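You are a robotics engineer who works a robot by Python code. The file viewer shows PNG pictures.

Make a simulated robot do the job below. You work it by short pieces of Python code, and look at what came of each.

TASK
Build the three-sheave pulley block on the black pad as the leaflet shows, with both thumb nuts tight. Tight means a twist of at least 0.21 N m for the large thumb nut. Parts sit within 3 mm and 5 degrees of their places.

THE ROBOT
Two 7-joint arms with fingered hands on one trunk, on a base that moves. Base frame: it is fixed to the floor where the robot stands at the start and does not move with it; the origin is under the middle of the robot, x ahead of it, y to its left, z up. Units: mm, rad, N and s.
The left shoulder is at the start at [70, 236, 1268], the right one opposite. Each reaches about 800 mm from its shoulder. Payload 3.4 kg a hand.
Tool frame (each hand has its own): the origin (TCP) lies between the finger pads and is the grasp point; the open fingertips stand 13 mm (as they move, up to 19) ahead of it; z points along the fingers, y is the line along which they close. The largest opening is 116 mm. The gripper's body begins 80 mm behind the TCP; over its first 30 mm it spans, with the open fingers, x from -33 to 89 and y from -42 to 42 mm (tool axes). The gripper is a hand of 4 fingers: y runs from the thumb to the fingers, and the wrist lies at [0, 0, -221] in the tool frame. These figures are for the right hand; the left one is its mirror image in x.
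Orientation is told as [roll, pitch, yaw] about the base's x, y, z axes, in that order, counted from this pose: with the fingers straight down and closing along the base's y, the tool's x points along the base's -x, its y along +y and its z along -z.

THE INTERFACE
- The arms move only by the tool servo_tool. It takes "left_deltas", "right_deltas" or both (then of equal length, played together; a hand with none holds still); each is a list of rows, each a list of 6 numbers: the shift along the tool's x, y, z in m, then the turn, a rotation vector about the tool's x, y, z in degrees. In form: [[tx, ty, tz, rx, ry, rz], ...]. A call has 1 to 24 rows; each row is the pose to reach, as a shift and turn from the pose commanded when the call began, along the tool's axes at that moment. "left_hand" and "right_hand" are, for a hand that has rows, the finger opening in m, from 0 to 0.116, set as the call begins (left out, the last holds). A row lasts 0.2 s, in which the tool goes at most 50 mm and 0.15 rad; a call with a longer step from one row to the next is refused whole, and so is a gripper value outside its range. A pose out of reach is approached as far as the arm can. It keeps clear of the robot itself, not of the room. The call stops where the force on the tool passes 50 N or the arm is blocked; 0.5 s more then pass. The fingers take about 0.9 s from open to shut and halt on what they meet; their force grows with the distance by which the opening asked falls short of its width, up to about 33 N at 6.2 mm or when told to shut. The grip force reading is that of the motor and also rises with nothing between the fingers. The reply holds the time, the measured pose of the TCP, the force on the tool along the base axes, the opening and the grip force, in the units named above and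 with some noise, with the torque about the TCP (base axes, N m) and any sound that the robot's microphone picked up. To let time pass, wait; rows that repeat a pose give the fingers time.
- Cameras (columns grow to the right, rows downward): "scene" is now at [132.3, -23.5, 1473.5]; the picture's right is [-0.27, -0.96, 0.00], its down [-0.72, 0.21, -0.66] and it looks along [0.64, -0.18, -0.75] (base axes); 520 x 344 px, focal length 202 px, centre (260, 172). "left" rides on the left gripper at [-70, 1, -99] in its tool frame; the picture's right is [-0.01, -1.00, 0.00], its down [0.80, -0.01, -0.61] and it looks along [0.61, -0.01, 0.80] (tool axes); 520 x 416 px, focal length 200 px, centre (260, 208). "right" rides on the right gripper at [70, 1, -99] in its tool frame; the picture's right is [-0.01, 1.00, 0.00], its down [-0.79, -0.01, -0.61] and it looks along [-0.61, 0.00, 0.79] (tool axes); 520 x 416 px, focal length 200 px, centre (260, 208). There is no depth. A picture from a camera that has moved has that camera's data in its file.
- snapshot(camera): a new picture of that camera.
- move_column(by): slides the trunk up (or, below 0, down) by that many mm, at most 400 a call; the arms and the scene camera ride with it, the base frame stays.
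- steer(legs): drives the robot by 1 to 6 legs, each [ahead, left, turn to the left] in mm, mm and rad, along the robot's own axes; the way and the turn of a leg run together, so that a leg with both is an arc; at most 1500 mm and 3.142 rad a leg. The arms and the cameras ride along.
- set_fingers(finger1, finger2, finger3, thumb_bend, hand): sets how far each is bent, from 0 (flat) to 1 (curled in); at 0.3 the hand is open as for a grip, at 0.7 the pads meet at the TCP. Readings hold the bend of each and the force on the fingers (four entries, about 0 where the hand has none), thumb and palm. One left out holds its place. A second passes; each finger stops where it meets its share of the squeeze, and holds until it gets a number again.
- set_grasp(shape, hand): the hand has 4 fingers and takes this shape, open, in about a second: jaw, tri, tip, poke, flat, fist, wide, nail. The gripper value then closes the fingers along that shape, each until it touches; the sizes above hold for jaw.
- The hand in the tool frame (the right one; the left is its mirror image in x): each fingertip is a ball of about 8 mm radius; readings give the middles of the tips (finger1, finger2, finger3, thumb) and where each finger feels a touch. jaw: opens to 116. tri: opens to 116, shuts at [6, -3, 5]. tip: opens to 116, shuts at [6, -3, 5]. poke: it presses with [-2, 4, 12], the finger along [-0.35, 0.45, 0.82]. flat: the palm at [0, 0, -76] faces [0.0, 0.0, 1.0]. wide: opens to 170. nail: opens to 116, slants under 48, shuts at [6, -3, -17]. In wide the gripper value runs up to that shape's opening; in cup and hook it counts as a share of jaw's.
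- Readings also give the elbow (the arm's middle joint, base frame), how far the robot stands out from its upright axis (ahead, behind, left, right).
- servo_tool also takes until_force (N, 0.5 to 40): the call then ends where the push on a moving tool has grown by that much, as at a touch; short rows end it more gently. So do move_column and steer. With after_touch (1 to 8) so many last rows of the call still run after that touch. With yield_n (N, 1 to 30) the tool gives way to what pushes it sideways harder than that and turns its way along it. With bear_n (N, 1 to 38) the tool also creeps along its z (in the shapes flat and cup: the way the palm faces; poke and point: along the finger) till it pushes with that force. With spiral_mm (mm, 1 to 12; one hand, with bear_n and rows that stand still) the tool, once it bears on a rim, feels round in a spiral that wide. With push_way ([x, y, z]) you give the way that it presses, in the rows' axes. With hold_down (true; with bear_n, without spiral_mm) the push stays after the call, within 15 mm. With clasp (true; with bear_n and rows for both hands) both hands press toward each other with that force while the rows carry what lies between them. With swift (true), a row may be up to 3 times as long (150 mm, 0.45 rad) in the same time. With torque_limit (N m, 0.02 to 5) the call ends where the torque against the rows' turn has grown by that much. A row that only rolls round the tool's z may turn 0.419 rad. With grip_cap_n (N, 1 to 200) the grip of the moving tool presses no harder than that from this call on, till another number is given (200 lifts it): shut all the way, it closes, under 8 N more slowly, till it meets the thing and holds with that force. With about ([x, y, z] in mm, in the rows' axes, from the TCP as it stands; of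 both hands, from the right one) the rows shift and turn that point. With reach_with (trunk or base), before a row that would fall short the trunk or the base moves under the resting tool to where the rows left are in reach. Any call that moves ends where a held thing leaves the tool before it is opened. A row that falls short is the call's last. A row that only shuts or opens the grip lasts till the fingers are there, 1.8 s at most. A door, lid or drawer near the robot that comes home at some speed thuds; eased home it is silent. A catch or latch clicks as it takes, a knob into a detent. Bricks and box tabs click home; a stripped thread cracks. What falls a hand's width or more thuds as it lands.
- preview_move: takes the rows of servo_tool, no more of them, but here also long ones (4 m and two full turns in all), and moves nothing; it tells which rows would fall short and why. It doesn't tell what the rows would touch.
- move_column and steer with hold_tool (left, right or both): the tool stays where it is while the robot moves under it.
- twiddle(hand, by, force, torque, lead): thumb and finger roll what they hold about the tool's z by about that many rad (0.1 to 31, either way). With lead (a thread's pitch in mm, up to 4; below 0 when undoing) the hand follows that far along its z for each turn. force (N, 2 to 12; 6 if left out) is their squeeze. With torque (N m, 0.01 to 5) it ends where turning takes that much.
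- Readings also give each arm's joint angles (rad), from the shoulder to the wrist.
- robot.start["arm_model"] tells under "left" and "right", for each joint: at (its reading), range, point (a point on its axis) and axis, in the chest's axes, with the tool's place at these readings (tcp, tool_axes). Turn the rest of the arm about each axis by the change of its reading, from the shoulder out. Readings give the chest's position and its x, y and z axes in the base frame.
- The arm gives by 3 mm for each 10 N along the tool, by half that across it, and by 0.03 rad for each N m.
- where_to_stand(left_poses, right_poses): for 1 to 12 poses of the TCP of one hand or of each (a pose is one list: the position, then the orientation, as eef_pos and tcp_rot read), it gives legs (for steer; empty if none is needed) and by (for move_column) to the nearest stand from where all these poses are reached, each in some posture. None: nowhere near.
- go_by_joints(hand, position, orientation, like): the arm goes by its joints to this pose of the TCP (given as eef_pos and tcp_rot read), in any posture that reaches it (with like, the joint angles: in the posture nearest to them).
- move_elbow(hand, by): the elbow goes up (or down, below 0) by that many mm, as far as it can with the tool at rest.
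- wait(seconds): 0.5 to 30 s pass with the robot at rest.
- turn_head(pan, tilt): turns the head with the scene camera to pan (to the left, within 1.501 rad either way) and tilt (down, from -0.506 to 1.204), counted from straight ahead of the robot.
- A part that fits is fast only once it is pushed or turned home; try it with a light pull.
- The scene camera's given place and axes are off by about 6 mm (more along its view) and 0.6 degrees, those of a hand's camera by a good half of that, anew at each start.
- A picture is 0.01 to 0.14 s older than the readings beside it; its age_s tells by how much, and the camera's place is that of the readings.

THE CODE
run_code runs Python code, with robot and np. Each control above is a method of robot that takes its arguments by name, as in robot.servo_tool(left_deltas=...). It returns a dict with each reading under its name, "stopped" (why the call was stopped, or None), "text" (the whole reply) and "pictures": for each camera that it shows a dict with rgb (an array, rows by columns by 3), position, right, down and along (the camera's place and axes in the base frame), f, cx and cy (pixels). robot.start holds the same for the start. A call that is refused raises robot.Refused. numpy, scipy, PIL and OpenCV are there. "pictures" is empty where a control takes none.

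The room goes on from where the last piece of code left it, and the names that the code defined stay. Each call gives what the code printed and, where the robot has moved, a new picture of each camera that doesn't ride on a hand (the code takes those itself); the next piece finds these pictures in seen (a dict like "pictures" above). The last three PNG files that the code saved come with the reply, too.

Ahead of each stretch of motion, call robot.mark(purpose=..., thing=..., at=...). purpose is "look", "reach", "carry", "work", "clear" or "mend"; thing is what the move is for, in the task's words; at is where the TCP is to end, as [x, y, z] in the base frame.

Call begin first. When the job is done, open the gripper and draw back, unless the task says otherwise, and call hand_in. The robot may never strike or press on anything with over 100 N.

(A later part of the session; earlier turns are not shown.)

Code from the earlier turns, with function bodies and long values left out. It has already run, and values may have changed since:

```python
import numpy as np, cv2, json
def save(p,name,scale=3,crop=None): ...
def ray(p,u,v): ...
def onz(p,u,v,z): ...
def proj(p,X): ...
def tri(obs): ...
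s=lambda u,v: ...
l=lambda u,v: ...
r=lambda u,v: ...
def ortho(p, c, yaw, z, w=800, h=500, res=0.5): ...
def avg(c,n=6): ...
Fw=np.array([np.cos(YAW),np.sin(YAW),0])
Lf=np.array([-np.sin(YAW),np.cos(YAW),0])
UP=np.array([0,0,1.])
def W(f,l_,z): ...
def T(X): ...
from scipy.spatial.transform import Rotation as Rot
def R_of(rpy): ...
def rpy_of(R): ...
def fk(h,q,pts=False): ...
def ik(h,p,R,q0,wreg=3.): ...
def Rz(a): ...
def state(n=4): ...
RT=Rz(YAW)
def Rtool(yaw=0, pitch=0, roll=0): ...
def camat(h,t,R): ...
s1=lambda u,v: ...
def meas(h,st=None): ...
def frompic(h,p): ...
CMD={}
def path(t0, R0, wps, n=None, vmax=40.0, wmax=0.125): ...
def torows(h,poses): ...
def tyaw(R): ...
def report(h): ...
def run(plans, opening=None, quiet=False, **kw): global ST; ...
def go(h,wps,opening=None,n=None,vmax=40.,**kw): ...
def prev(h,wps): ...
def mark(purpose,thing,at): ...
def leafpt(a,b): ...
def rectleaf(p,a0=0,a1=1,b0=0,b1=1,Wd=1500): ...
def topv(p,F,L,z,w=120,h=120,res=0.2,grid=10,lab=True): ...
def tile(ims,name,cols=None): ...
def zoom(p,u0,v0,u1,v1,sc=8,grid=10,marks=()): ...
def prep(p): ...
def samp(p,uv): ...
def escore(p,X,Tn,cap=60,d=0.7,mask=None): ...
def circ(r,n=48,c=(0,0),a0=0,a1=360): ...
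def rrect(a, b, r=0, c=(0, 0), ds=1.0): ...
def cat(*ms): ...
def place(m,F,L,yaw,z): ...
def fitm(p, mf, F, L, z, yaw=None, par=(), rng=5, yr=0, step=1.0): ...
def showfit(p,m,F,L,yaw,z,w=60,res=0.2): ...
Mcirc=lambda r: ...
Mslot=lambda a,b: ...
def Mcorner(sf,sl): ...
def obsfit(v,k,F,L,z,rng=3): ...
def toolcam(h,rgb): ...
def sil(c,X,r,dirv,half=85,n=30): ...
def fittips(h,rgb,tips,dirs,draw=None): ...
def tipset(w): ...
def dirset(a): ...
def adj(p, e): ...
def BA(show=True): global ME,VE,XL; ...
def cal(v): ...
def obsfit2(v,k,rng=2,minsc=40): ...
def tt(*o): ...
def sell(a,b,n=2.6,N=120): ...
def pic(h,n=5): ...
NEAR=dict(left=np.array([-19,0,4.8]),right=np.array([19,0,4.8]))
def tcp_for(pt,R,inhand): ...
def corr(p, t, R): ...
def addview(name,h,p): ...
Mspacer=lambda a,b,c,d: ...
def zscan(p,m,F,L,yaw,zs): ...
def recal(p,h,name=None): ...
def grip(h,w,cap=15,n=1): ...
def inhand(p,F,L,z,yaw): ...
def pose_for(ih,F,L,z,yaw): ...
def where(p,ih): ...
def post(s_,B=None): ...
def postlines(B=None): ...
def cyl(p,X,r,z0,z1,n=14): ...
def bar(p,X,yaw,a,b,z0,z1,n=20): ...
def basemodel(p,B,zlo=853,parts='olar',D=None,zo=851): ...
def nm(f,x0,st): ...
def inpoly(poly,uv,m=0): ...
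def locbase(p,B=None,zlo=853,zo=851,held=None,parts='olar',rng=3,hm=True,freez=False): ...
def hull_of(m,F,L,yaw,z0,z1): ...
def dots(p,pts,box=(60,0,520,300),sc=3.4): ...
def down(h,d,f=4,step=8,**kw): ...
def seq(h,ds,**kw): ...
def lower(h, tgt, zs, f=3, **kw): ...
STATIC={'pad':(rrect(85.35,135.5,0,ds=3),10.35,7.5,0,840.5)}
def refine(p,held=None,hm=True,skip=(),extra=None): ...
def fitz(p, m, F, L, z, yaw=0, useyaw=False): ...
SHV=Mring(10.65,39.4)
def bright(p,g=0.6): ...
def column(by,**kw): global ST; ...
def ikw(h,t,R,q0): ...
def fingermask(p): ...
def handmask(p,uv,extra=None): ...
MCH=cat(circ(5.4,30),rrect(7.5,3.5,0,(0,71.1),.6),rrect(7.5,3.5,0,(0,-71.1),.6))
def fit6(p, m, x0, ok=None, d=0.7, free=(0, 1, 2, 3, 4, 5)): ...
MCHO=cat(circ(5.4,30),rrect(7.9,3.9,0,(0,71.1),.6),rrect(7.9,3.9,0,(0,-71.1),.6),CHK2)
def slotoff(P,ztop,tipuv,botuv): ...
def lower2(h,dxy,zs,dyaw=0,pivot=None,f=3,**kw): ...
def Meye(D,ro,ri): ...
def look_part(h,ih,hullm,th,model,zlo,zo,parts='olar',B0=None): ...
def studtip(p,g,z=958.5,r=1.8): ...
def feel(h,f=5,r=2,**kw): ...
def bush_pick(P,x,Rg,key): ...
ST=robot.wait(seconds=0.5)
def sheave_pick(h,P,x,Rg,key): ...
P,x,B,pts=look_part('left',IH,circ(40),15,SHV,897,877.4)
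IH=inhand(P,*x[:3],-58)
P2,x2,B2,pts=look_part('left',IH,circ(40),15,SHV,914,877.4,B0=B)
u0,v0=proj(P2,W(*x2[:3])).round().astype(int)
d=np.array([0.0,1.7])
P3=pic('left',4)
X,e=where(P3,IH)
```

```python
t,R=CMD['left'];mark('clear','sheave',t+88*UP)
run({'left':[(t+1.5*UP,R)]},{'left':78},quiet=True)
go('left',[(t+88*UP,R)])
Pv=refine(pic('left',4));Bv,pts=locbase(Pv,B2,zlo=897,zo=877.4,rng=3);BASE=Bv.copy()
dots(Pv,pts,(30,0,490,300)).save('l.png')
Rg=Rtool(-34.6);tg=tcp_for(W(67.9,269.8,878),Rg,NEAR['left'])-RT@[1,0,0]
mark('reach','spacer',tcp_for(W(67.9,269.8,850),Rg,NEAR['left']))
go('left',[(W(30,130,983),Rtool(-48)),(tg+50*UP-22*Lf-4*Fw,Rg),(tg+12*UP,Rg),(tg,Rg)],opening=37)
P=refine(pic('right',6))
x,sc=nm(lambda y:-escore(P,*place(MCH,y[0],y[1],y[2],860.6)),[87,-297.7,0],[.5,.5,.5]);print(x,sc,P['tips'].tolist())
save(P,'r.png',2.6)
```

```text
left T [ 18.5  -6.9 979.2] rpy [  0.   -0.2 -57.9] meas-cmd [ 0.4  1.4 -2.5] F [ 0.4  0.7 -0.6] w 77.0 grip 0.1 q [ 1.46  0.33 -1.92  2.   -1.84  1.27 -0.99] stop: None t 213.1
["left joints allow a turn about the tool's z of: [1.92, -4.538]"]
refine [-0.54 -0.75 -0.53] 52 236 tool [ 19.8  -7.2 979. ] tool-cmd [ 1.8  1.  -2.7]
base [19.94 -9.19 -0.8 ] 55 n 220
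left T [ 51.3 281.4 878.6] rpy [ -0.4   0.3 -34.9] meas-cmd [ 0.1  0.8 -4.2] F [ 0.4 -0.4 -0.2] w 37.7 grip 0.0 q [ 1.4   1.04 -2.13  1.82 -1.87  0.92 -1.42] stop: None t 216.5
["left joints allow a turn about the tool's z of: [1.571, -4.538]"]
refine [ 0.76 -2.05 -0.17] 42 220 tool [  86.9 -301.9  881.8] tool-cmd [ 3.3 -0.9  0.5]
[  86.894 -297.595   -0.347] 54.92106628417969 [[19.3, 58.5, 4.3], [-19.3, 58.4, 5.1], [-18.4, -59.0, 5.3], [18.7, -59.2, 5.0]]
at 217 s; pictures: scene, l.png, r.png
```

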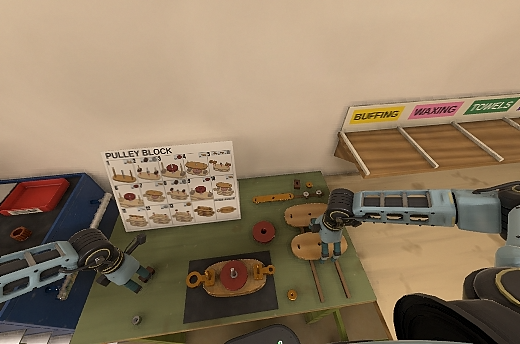

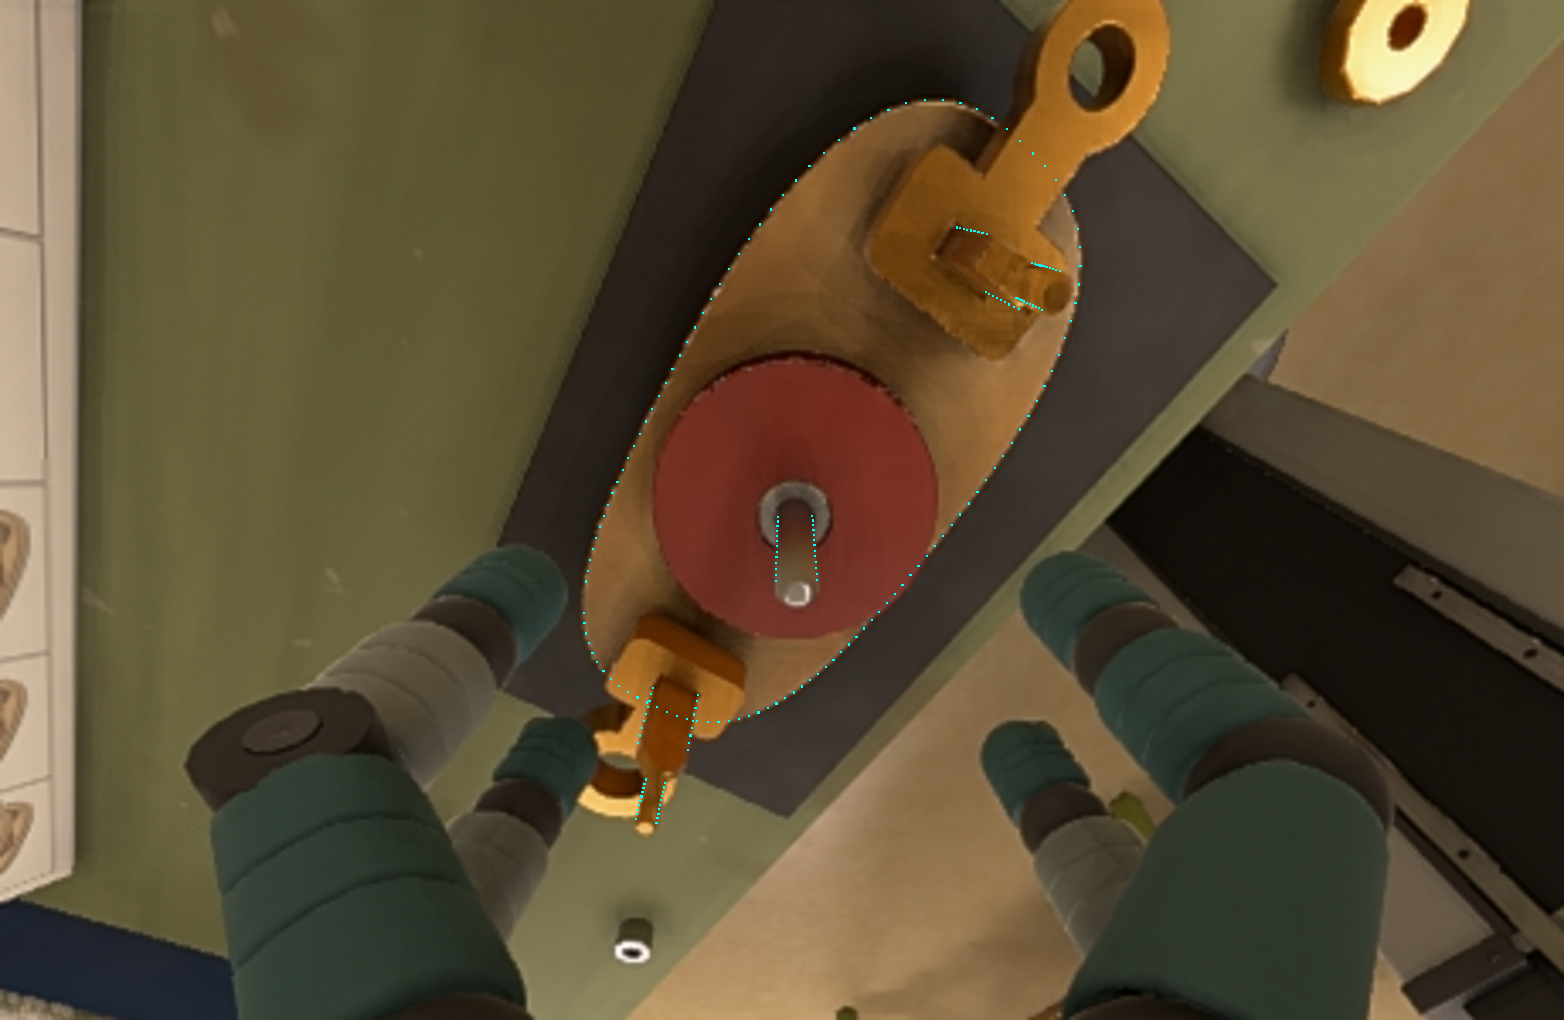

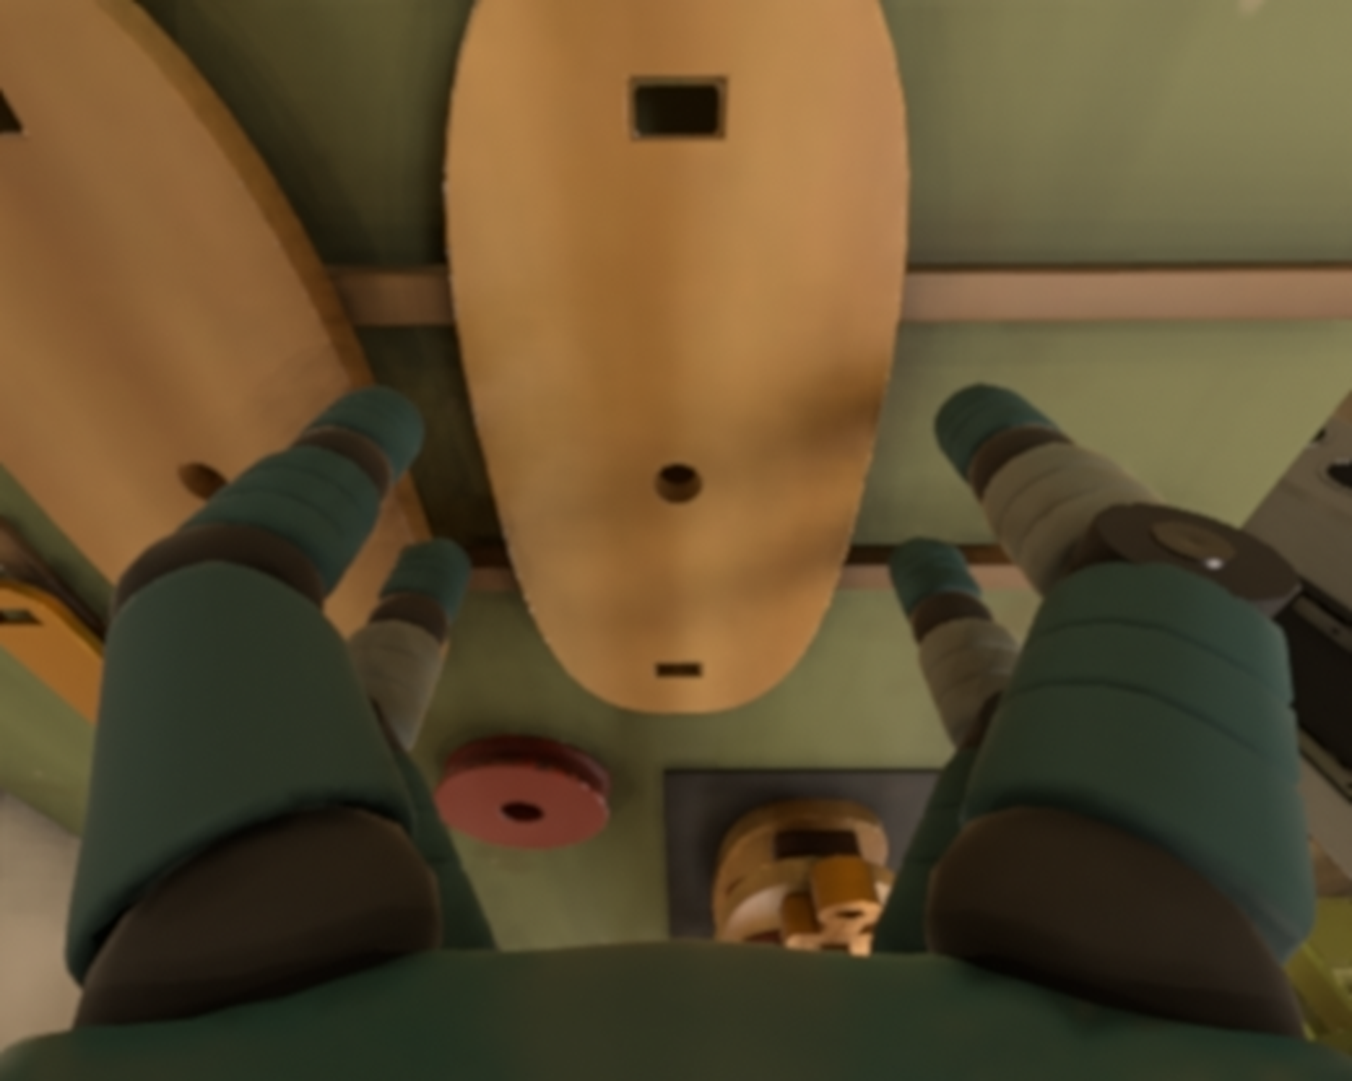

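```python
def rebase(h,P): CMD[h]=(P['t'].copy(),P['R'].copy());P['cmd']=CMD[h]
def cheek_pick(P,x,key):
    rebase('right',P);t=T(P['t']);D=t[2]-860.8;d=np.array([x[0]-t[0],x[1]-4-t[1]])
    seq('right',[(*(d*min(1,2*u)),-D*u) for u in(.22,.45,.68,.85,.95,1)],until_force=3)
    assert not ST['stopped']
    grip('right',78,12);del STATIC[key];print(ST.get('right_touch'))
    Pg=pic('right',6);t_=T(Pg['t'])
    xx,sc=fitm(Pg,lambda:MCHO,t_[0],t_[1]+4,t_[2]-.5,0,rng=2)
    x4,pts=fit6(Pg,MCHO,[xx[0],xx[1],t_[2]-.5,xx[2],0,0],free=(0,1,2,3))
    ih=inhand(Pg,*x4[:4]);print(ih[0]);return Pg,ih
def cheek_carry(Pg,ih,zseat,mid):
    t0,R=CMD['right'];tq,Rq=pose_for(ih,*BASE[:2],974,BASE[2]);t3=(tq,Pg['cmd'][1]@Pg['R'].T@Rq)
    wps=[(t0+25*UP,R)]+[(W(*m),R) for m in mid]+[(t3[0]+12*UP-45*Lf,t3[1]),(t3[0]+7*UP,t3[1]),t3]
    r_=prev('right',wps);assert 'every row' in r_['text']
    mark('carry','cheek',pose_for(ih,*BASE[:2],zseat,BASE[2])[0])
    go('right',wps)
    P=pic('right',8);X,e=where(P,ih);print(X,e,ST['right_finger forces'])
    x4,pts=fit6(P,MCHO,[*X,e[2],0,0],free=(0,1,2,3))
    zoom(bright(P),228,10,292,66,16,5).save('r.png')
    return P,x4
Pg,IHR=cheek_pick(P,x,'c2')
P,x4=cheek_carry(Pg,IHR,903.9,[(65,-265,955),(35,-190,987)])
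```

```text
right T [  85.4 -300.8  861.3] rpy [-0.1  0.  90.1] meas-cmd [-1.5  0.8  0.5] F [ 0.4  0.5 -0.3] w 102.4 grip 0.1 q [ 0.88  1.19 -1.64  1.95 -2.13  1.03  1.07] stop: None t 218.0
["right joints allow a turn about the tool's z of: [1.92, -4.189]"]
right T [  85.1 -300.7  861. ] rpy [-0.1  0.  90.1] meas-cmd [-1.8  0.9  0.2] F [-0.4  0.  -0.1] w 86.1 grip 12.1 q [ 0.88  1.19 -1.64  1.95 -2.13  1.03  1.07] stop: None t 219.1
["right joints allow a turn about the tool's z of: [1.92, -4.189]"]
[[18.8, 49.9, 5.6], [-19.1, 49.5, 4.5], [-19.4, -51.1, 5.2], [18.8, -50.5, 5.5]] [11.0, 10.7, 10.9, 0.1, 10.6, 0.0]
[[18.4, 44.2, 5.1], [-18.9, 44.8, 5.0], [-18.9, -45.2, 3.2], [18.8, -46.1, 2.8]]
fit6 [  86.62 -296.08  861.53   -0.13    0.      0.  ] 51 313
[-3.576 -0.449  0.2  ]
every row is in reach
right fingertips at the last pose, as now bent (base frame): [[545.0, -97.0, 968.0], [560.0, -62.0, 968.0], [653.0, -100.0, 969.0], [639.0, -135.0, 969.0]]
right T [ 18.6 -11.9 975.9] rpy [-0.1  0.1 89.5] meas-cmd [-0.9  0.9  1.7] F [ 0.6  0.  -0.9] w 86.1 grip 12.0 q [ 1.03  0.35 -1.55  1.97 -2.11  1.61  1.76] stop: None t 222.8
["right joints allow a turn about the tool's z of: [1.571, -4.887]"]
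[ 19.701  -8.139 975.379] [ 0.117  0.031 -0.794] [10.7, 10.4, 10.7, 0.0, 10.2, 0.0]
fit6 [ 19.86  -8.07 975.35  -0.73   0.     0.  ] 42 313
at 223 s; pictures: scene, r.png
```

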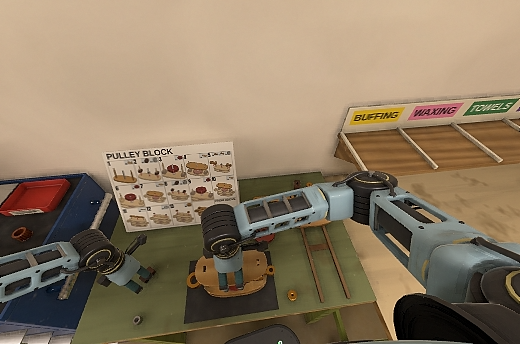

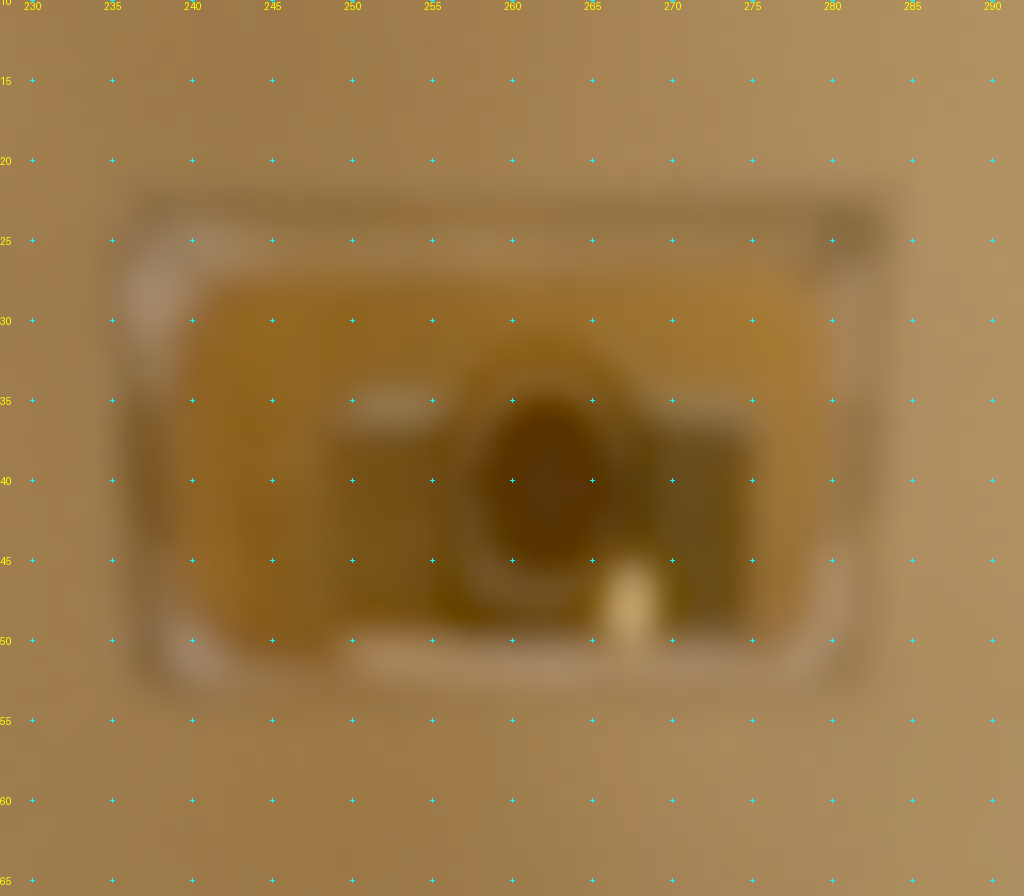

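```python
d=slotoff(P,x4[2],(262.1,40.2),(259.3,39.3))
lower2('right',d*0.8,[1.5,3.5,5,7,9,12,15,18,x4[2]-954.5],f=4)
P2=pic('right',8);X,e=where(P2,IHR);print(X,e)
tile([zoom(bright(P2),228,10,292,66,11,5),zoom(bright(P2),240,185,282,295,6,5)],'r.png')
```

```text
tip [ 17.873 -79.374 958.5  ] slot bottom [ 18.978 -79.36  965.353] move by [-1.104 -0.014]
right T [ 18.5 -12.7 952.5] rpy [ 0.1  0.1 89.5] meas-cmd [-0.1  0.  -0.8] F [-0.3 -0.  -1.2] w 86.1 grip 12.0 q [ 1.    0.35 -1.58  1.93 -2.15  1.57  1.74] stop: None t 225.0
["right joints allow a turn about the tool's z of: [1.745, -4.887]"]
[ 18.972  -8.877 953.426] [-0.077  0.211 -0.851]
at 225 s; pictures: scene, r.png
```

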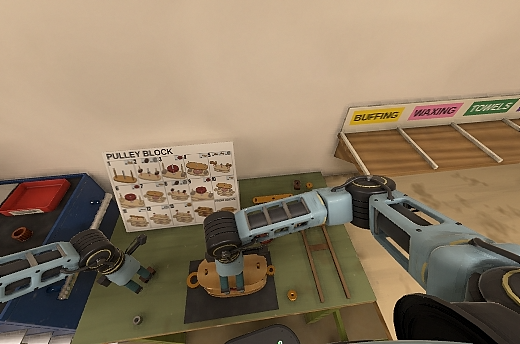

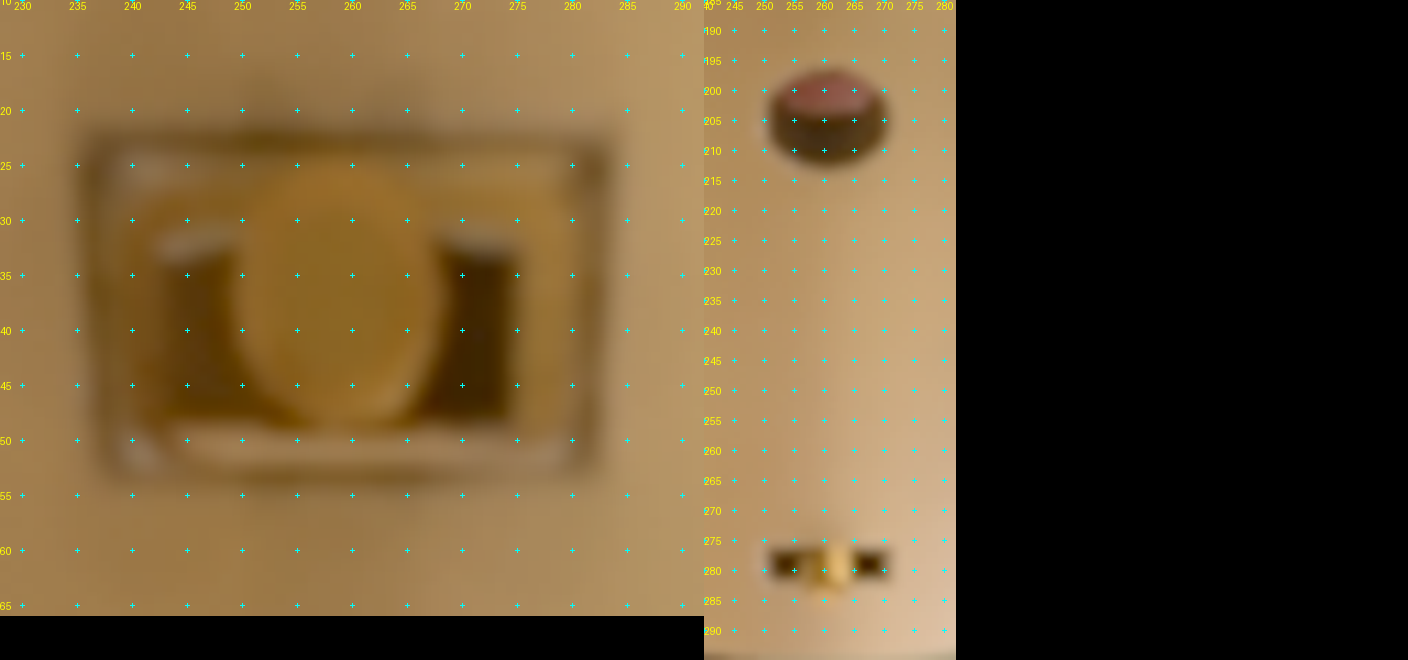

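```python
lower2('right',(0.1,-0.1),[1.5,3,4.5,6,7.5,9,11,13,16,20,28,36,42,45,47,48.5,50,51.5,53],f=5)
print(ST['right_ft_torque'],ST['right_finger forces'])
P4=pic('right',5);X,e=where(P4,IHR);print(X,e);save(P4,'r.png',2.6)
```

```text
right T [ 17.6 -12.1 905.3] rpy [-0.1  0.1 89.5] meas-cmd [0. 0. 0.] F [-0.2 -0.3  0.2] w 86.1 grip 12.2 q [ 0.95  0.33 -1.66  1.83 -2.22  1.46  1.72] stop: stopped in row 18 (right hand): the force on the tool changed by as much as was asked; the commanded pose now lies on the row's line, as far along as the tool got t 229.5
["right joints allow a turn about the tool's z of: [1.745, -4.887]", "stopped in row 18 (right hand): the force on the tool changed by as much as was asked; the commanded pose now lies on the row's line, as far along as the tool got"]
[0.03, 0.01, 0.01] [11.2, 10.5, 10.9, 0.1, 10.8, 0.1]
[ 18.377  -8.505 906.589] [ 0.049  0.098 -0.782]
at 229 s; pictures: scene, r.png
```

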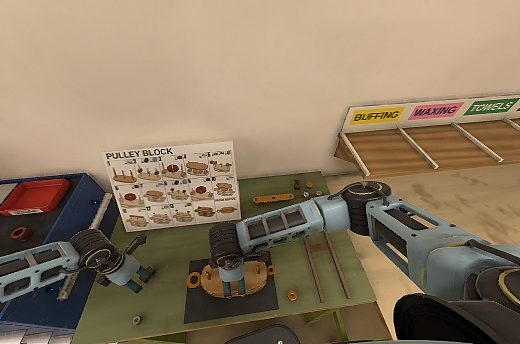

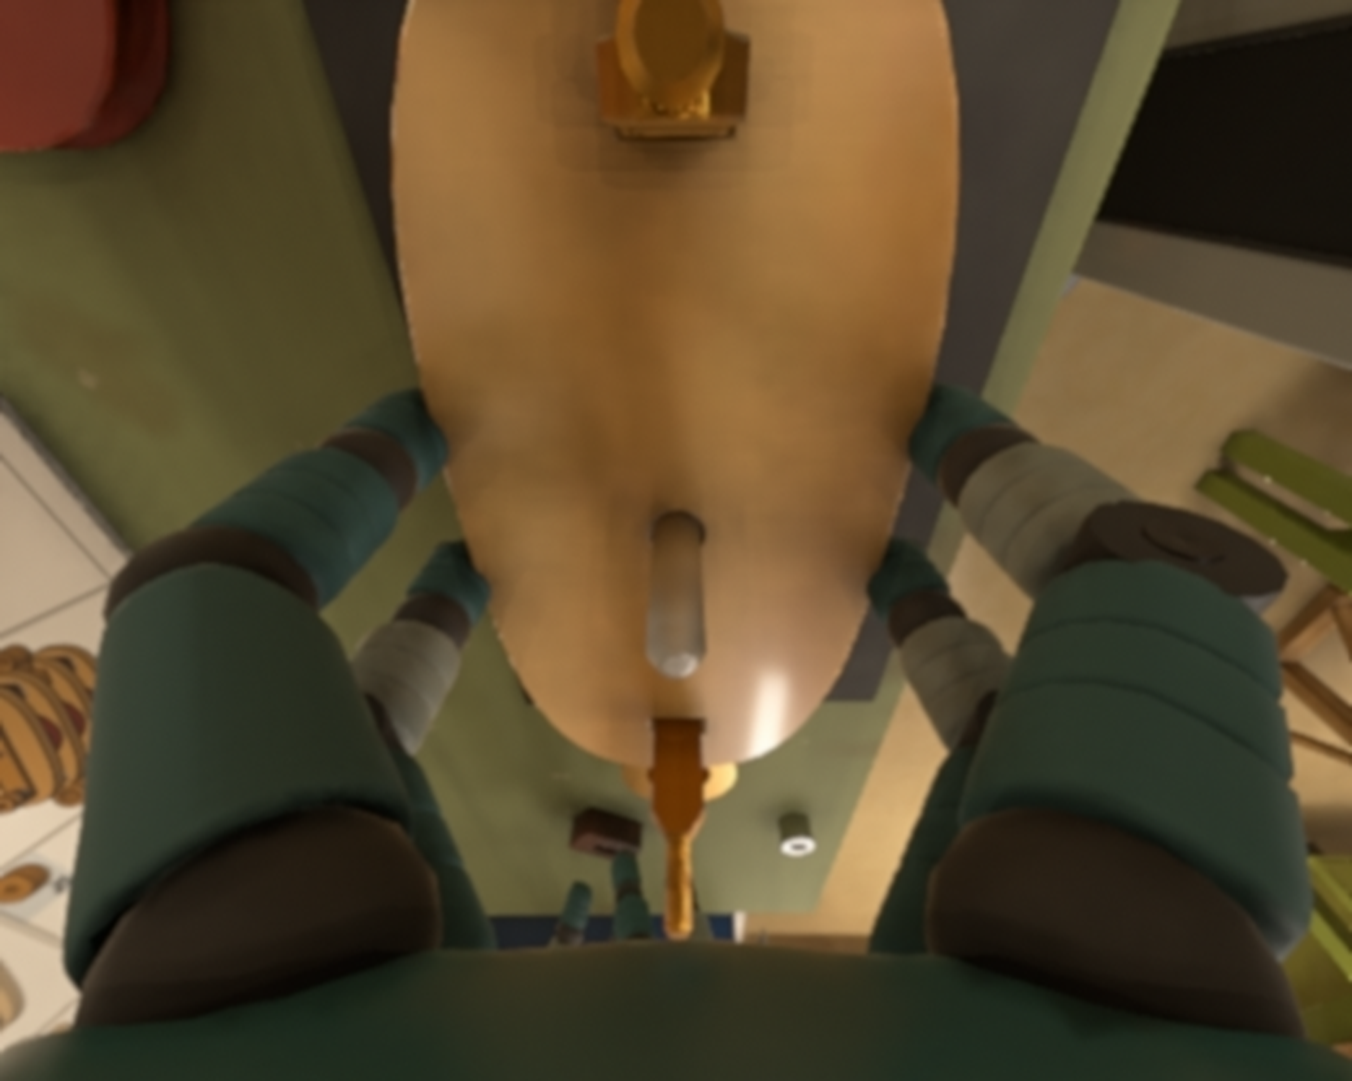

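```python
t,R=CMD['right'];mark('clear','cheek',t+80*UP)
Rr=Rtool(-10)
wps=[(t+55*UP,R),(t+80*UP-25*Lf+15*Fw,R),(W(150,-210,1005),Rtool(35)),(W(265,-288,1005),Rr)]
r_=prev('right',wps);assert 'every row' in r_['text']
run({'right':[(t,R)]},{'right':101},quiet=True)
mark('reach','spacer',W(340,-287,855))
go('right',wps)
PR=refine(pic('right',8));addview('R4','right',PR);S5=adj(avg('scene',4),ME['scene'])
save(PR,'r.png',3);zoom(S5,240,130,400,240,9,10).save('s.png')
```

```text
every row is in reach
right fingertips at the last pose, as now bent (base frame): [[738.0, -392.0, 1001.0], [770.0, -412.0, 1001.0], [717.0, -499.0, 1000.0], [685.0, -479.0, 1000.0]]
right T [ 263.4 -288.8 1004.5] rpy [  0.3   0.  -10. ] meas-cmd [-1.6 -0.8 -0.5] F [0.6 0.7 0.2] w 101.3 grip 0.1 q [ 1.06  0.91 -1.19  1.48 -1.87  1.5   2.41] stop: None t 235.1
["right joints allow a turn about the tool's z of: [0.524, -5.411]"]
refine [ 0.63 -0.49 -0.92] 47 84 tool [ 265. -290. 1005.] tool-cmd [ 0. -2. -0.]
at 235 s; pictures: scene, r.png, s.png
```

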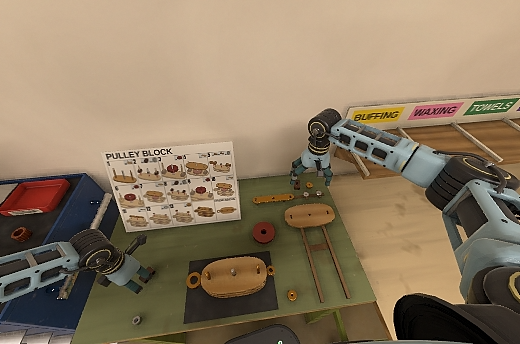

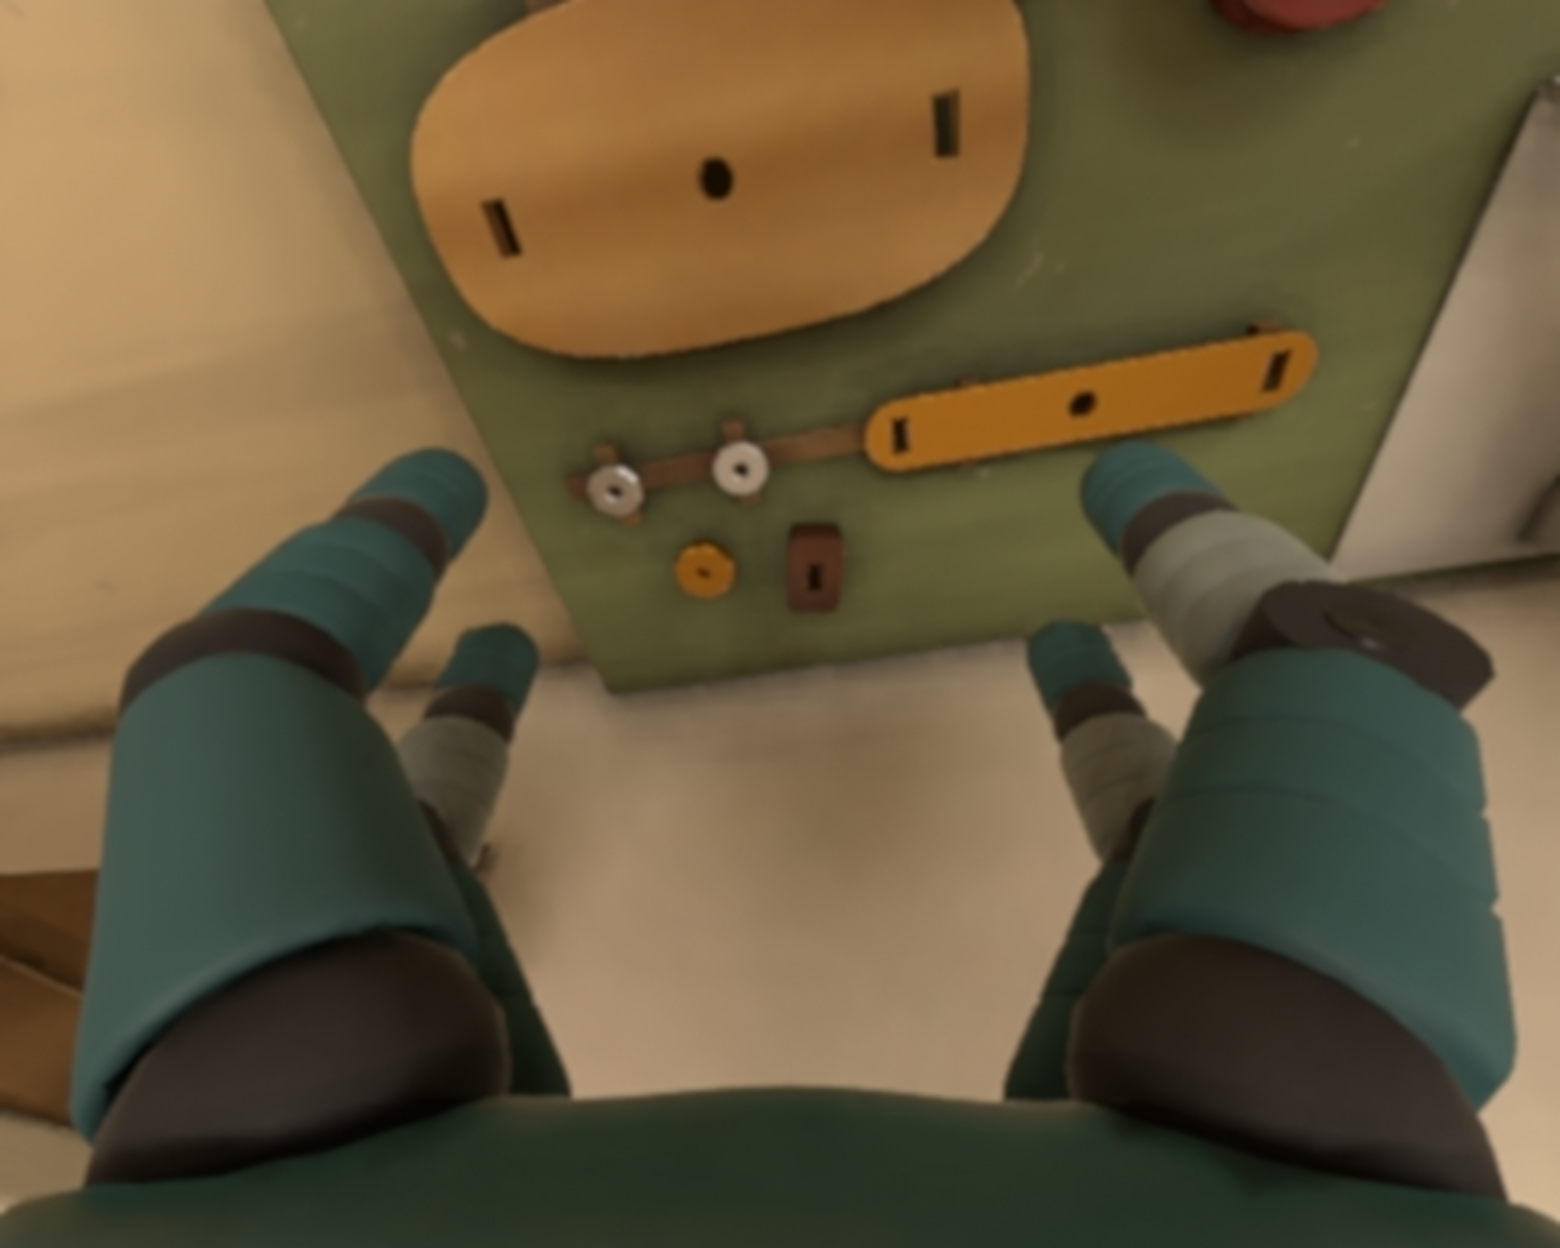

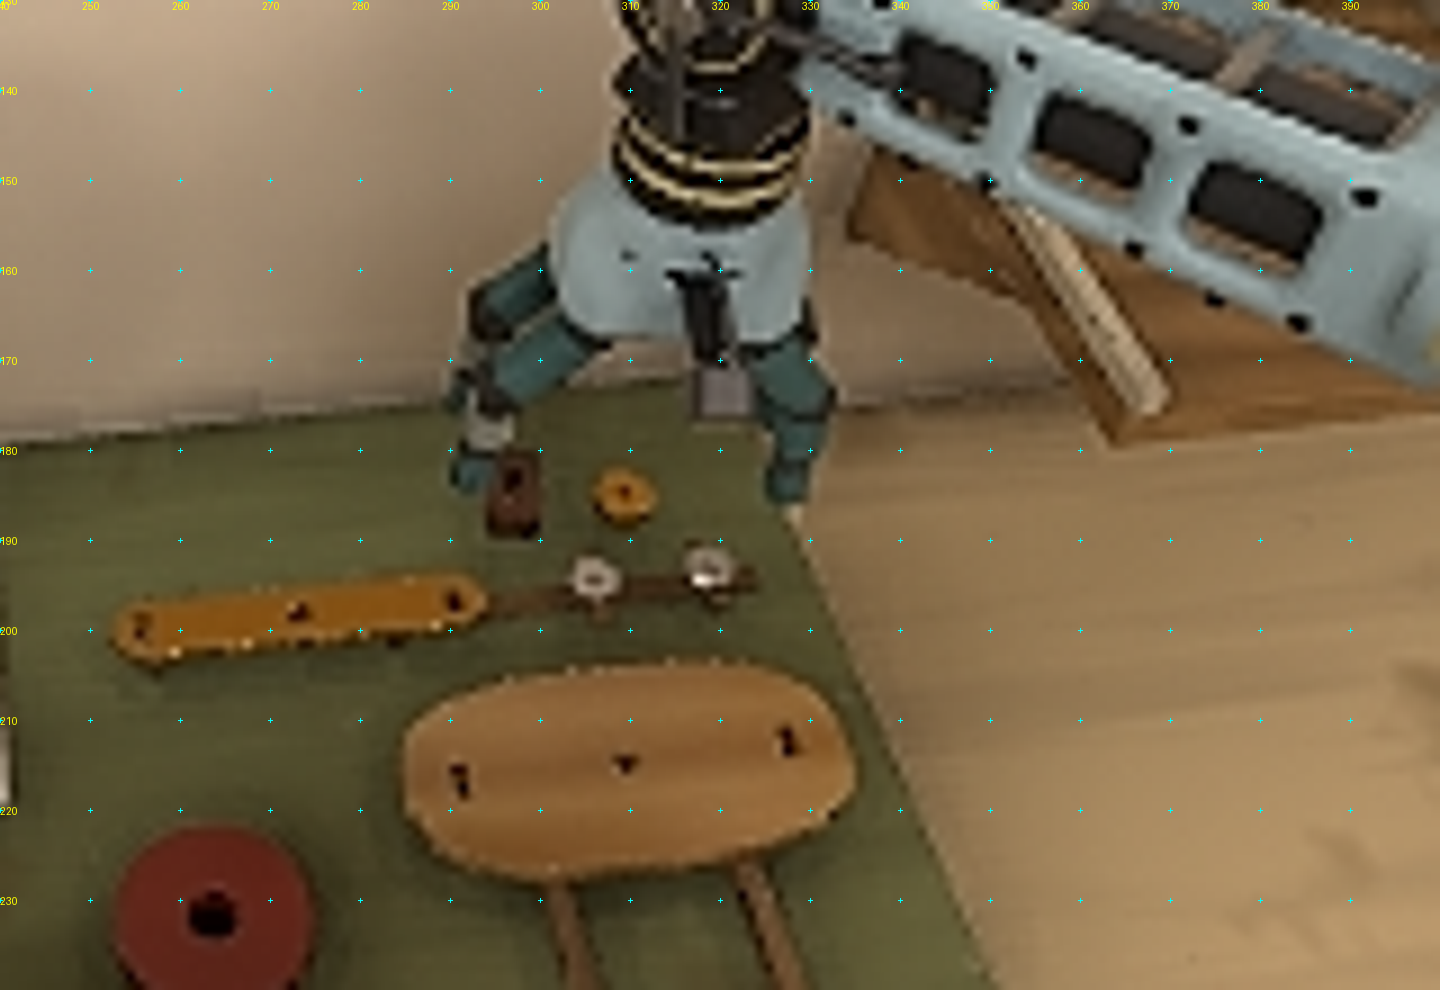

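```python
import inspect
P=refine(pic('left'))
x,sc=fitm(P,Mspacer,67.9,269.8,856.5,-34.6,(20.3,12.8,7.6,3.2),rng=3,yr=3);print(x,sc)
im=dots(P,place(Mspacer(*x[3:]),*x[:3],856.5)[0],(0,0,520,416),2.5);im.save('l.png')
S=pic('scene');zoom(S,0,0,520,344,3,0).save('s.png')
print(T(P['t']),tyaw(P['R']),T(CMD['left'][0]),tyaw(CMD['left'][1]),P['tips'])
```

```text
refine [ 0.19 -0.7  -0.56] 52 76 tool [ 53.2 281.7 878.6] tool-cmd [ 1.9  1.1 -4.2]
[ 68.053 269.484 -35.912  20.393  12.678   7.534   2.985] 42.85750961303711
[ 53.193 281.683 878.63 ] [ -0.275   0.23  -34.789] [ 51.26  280.589 882.8  ] [  0.    0.  -34.6] [[-19.1  27.    4.5]
 [ 19.6  25.3   4.4]
 [ 19.7 -26.7   4. ]
 [-18.3 -27.2   3.7]]
at 235 s; pictures: l.png, s.png
```

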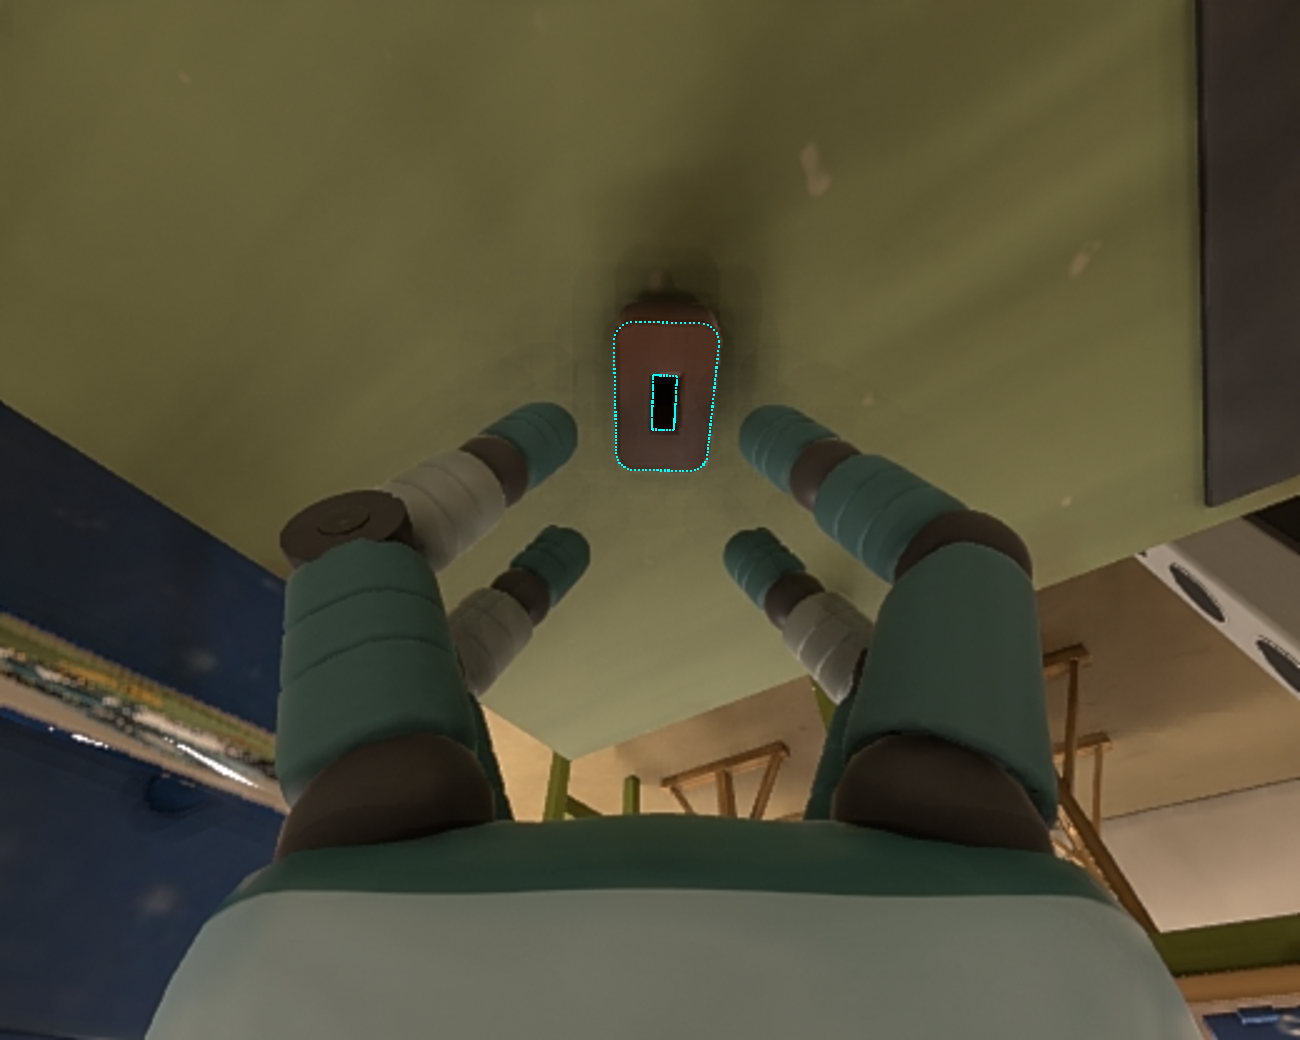

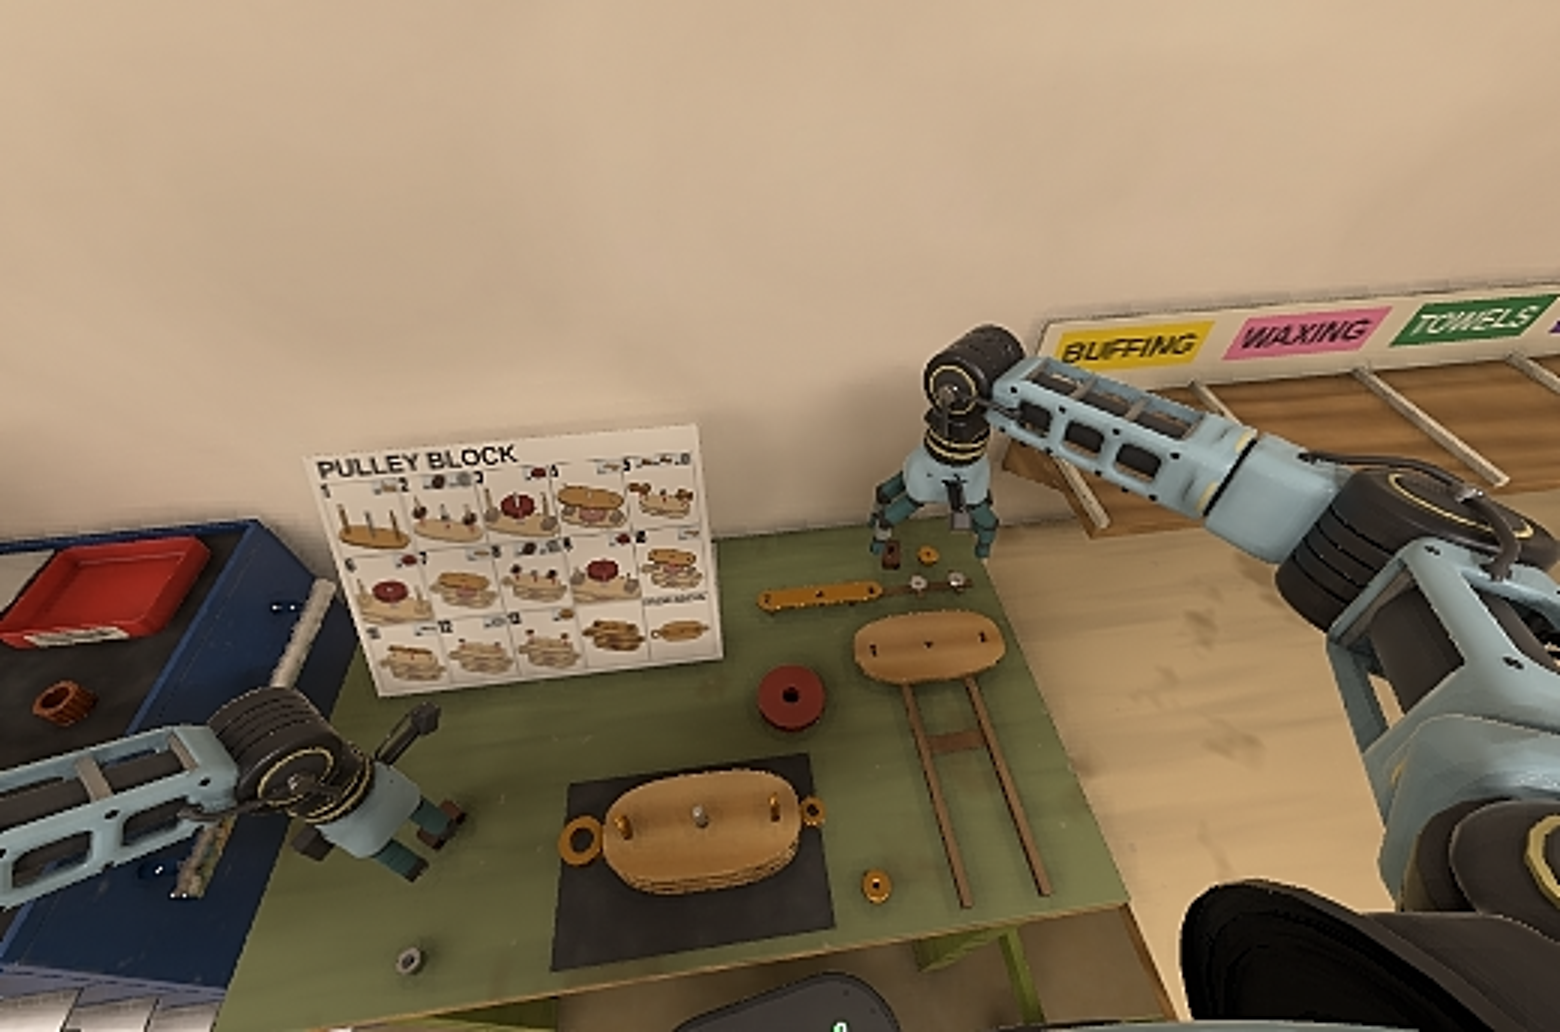

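```python
rebase('left',P)
Rg=Rtool(-35.3)
tg=tcp_for(W(68.0,269.6,850.7),Rg,NEAR['left']);print(T(tg))
mark('reach','spacer',tg)
t0=CMD['left'][0];D=t0[2]-tg[2]
run({'left':[(np.r_[t0[:2]+(tg[:2]-t0[:2])*min(1,2*u),t0[2]-D*u],Rg) for u in(.3,.62,.85,.96,1)]},until_force=3)
grip('left',14,6);S3_=STATIC.pop('S3')
Pg=refine(pic('left'),held=hull_of(rrect(20.5,13,5),68,269.6,-35,840,857));print(ST.get('left_touch'))
x,sc=fitm(Pg,Mspacer,68,269.6,856.5,-35.3,(20.3,12.8,7.6,3.2),rng=2,yr=3);print(x,sc)
ih=inhand(Pg,x[0],x[1],856.5,x[2]);print(ih[0],Rot.from_matrix(ih[1]).as_euler('xyz',degrees=True))
dots(Pg,place(Mspacer(*x[3:]),*x[:3],856.5)[0],(160,80,380,260),5).save('l.png')
```

```text
[ 52.493 280.579 855.5  ]
left T [ 52.7 282.6 856.6] rpy [ -0.2  -0.1 -35.4] meas-cmd [0.2 2.  1.1] F [0.5 0.3 0.8] w 37.7 grip 0.1 q [ 1.34  0.99 -2.14  1.75 -1.9   0.86 -1.42] stop: None t 236.8
["left joints allow a turn about the tool's z of: [1.571, -4.538]"]
left T [ 52.6 283.  856.5] rpy [ -0.1  -0.1 -35.4] meas-cmd [0.1 2.4 1. ] F [0.1 0.4 0.8] w 21.6 grip 5.9 q [ 1.34  0.99 -2.14  1.75 -1.9   0.86 -1.42] stop: None t 238.0
["left joints allow a turn about the tool's z of: [1.571, -4.538]"]
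[[-18.5, 19.1, 4.7], [19.7, 10.7, 2.1], [18.8, -11.4, 2.5], [-18.4, -19.5, 4.0]] [5.1, 0.0, 0.0, 0.1, 5.0, 0.1]
refine [-0.94  0.75  0.41] 56 31 tool [ 51.7 283.  856.8] tool-cmd [-0.8  2.4  1.3]
[[-18.3, 12.8, 5.6], None, None, [-18.3, -12.5, 4.1]]
[ 66.351 272.299 -38.223  20.285  12.661   7.877   3.5  ] 38.83486557006836
[-18.147  -0.274   0.353] [-179.914   -0.182 -177.012]
at 238 s; pictures: scene, l.png
```

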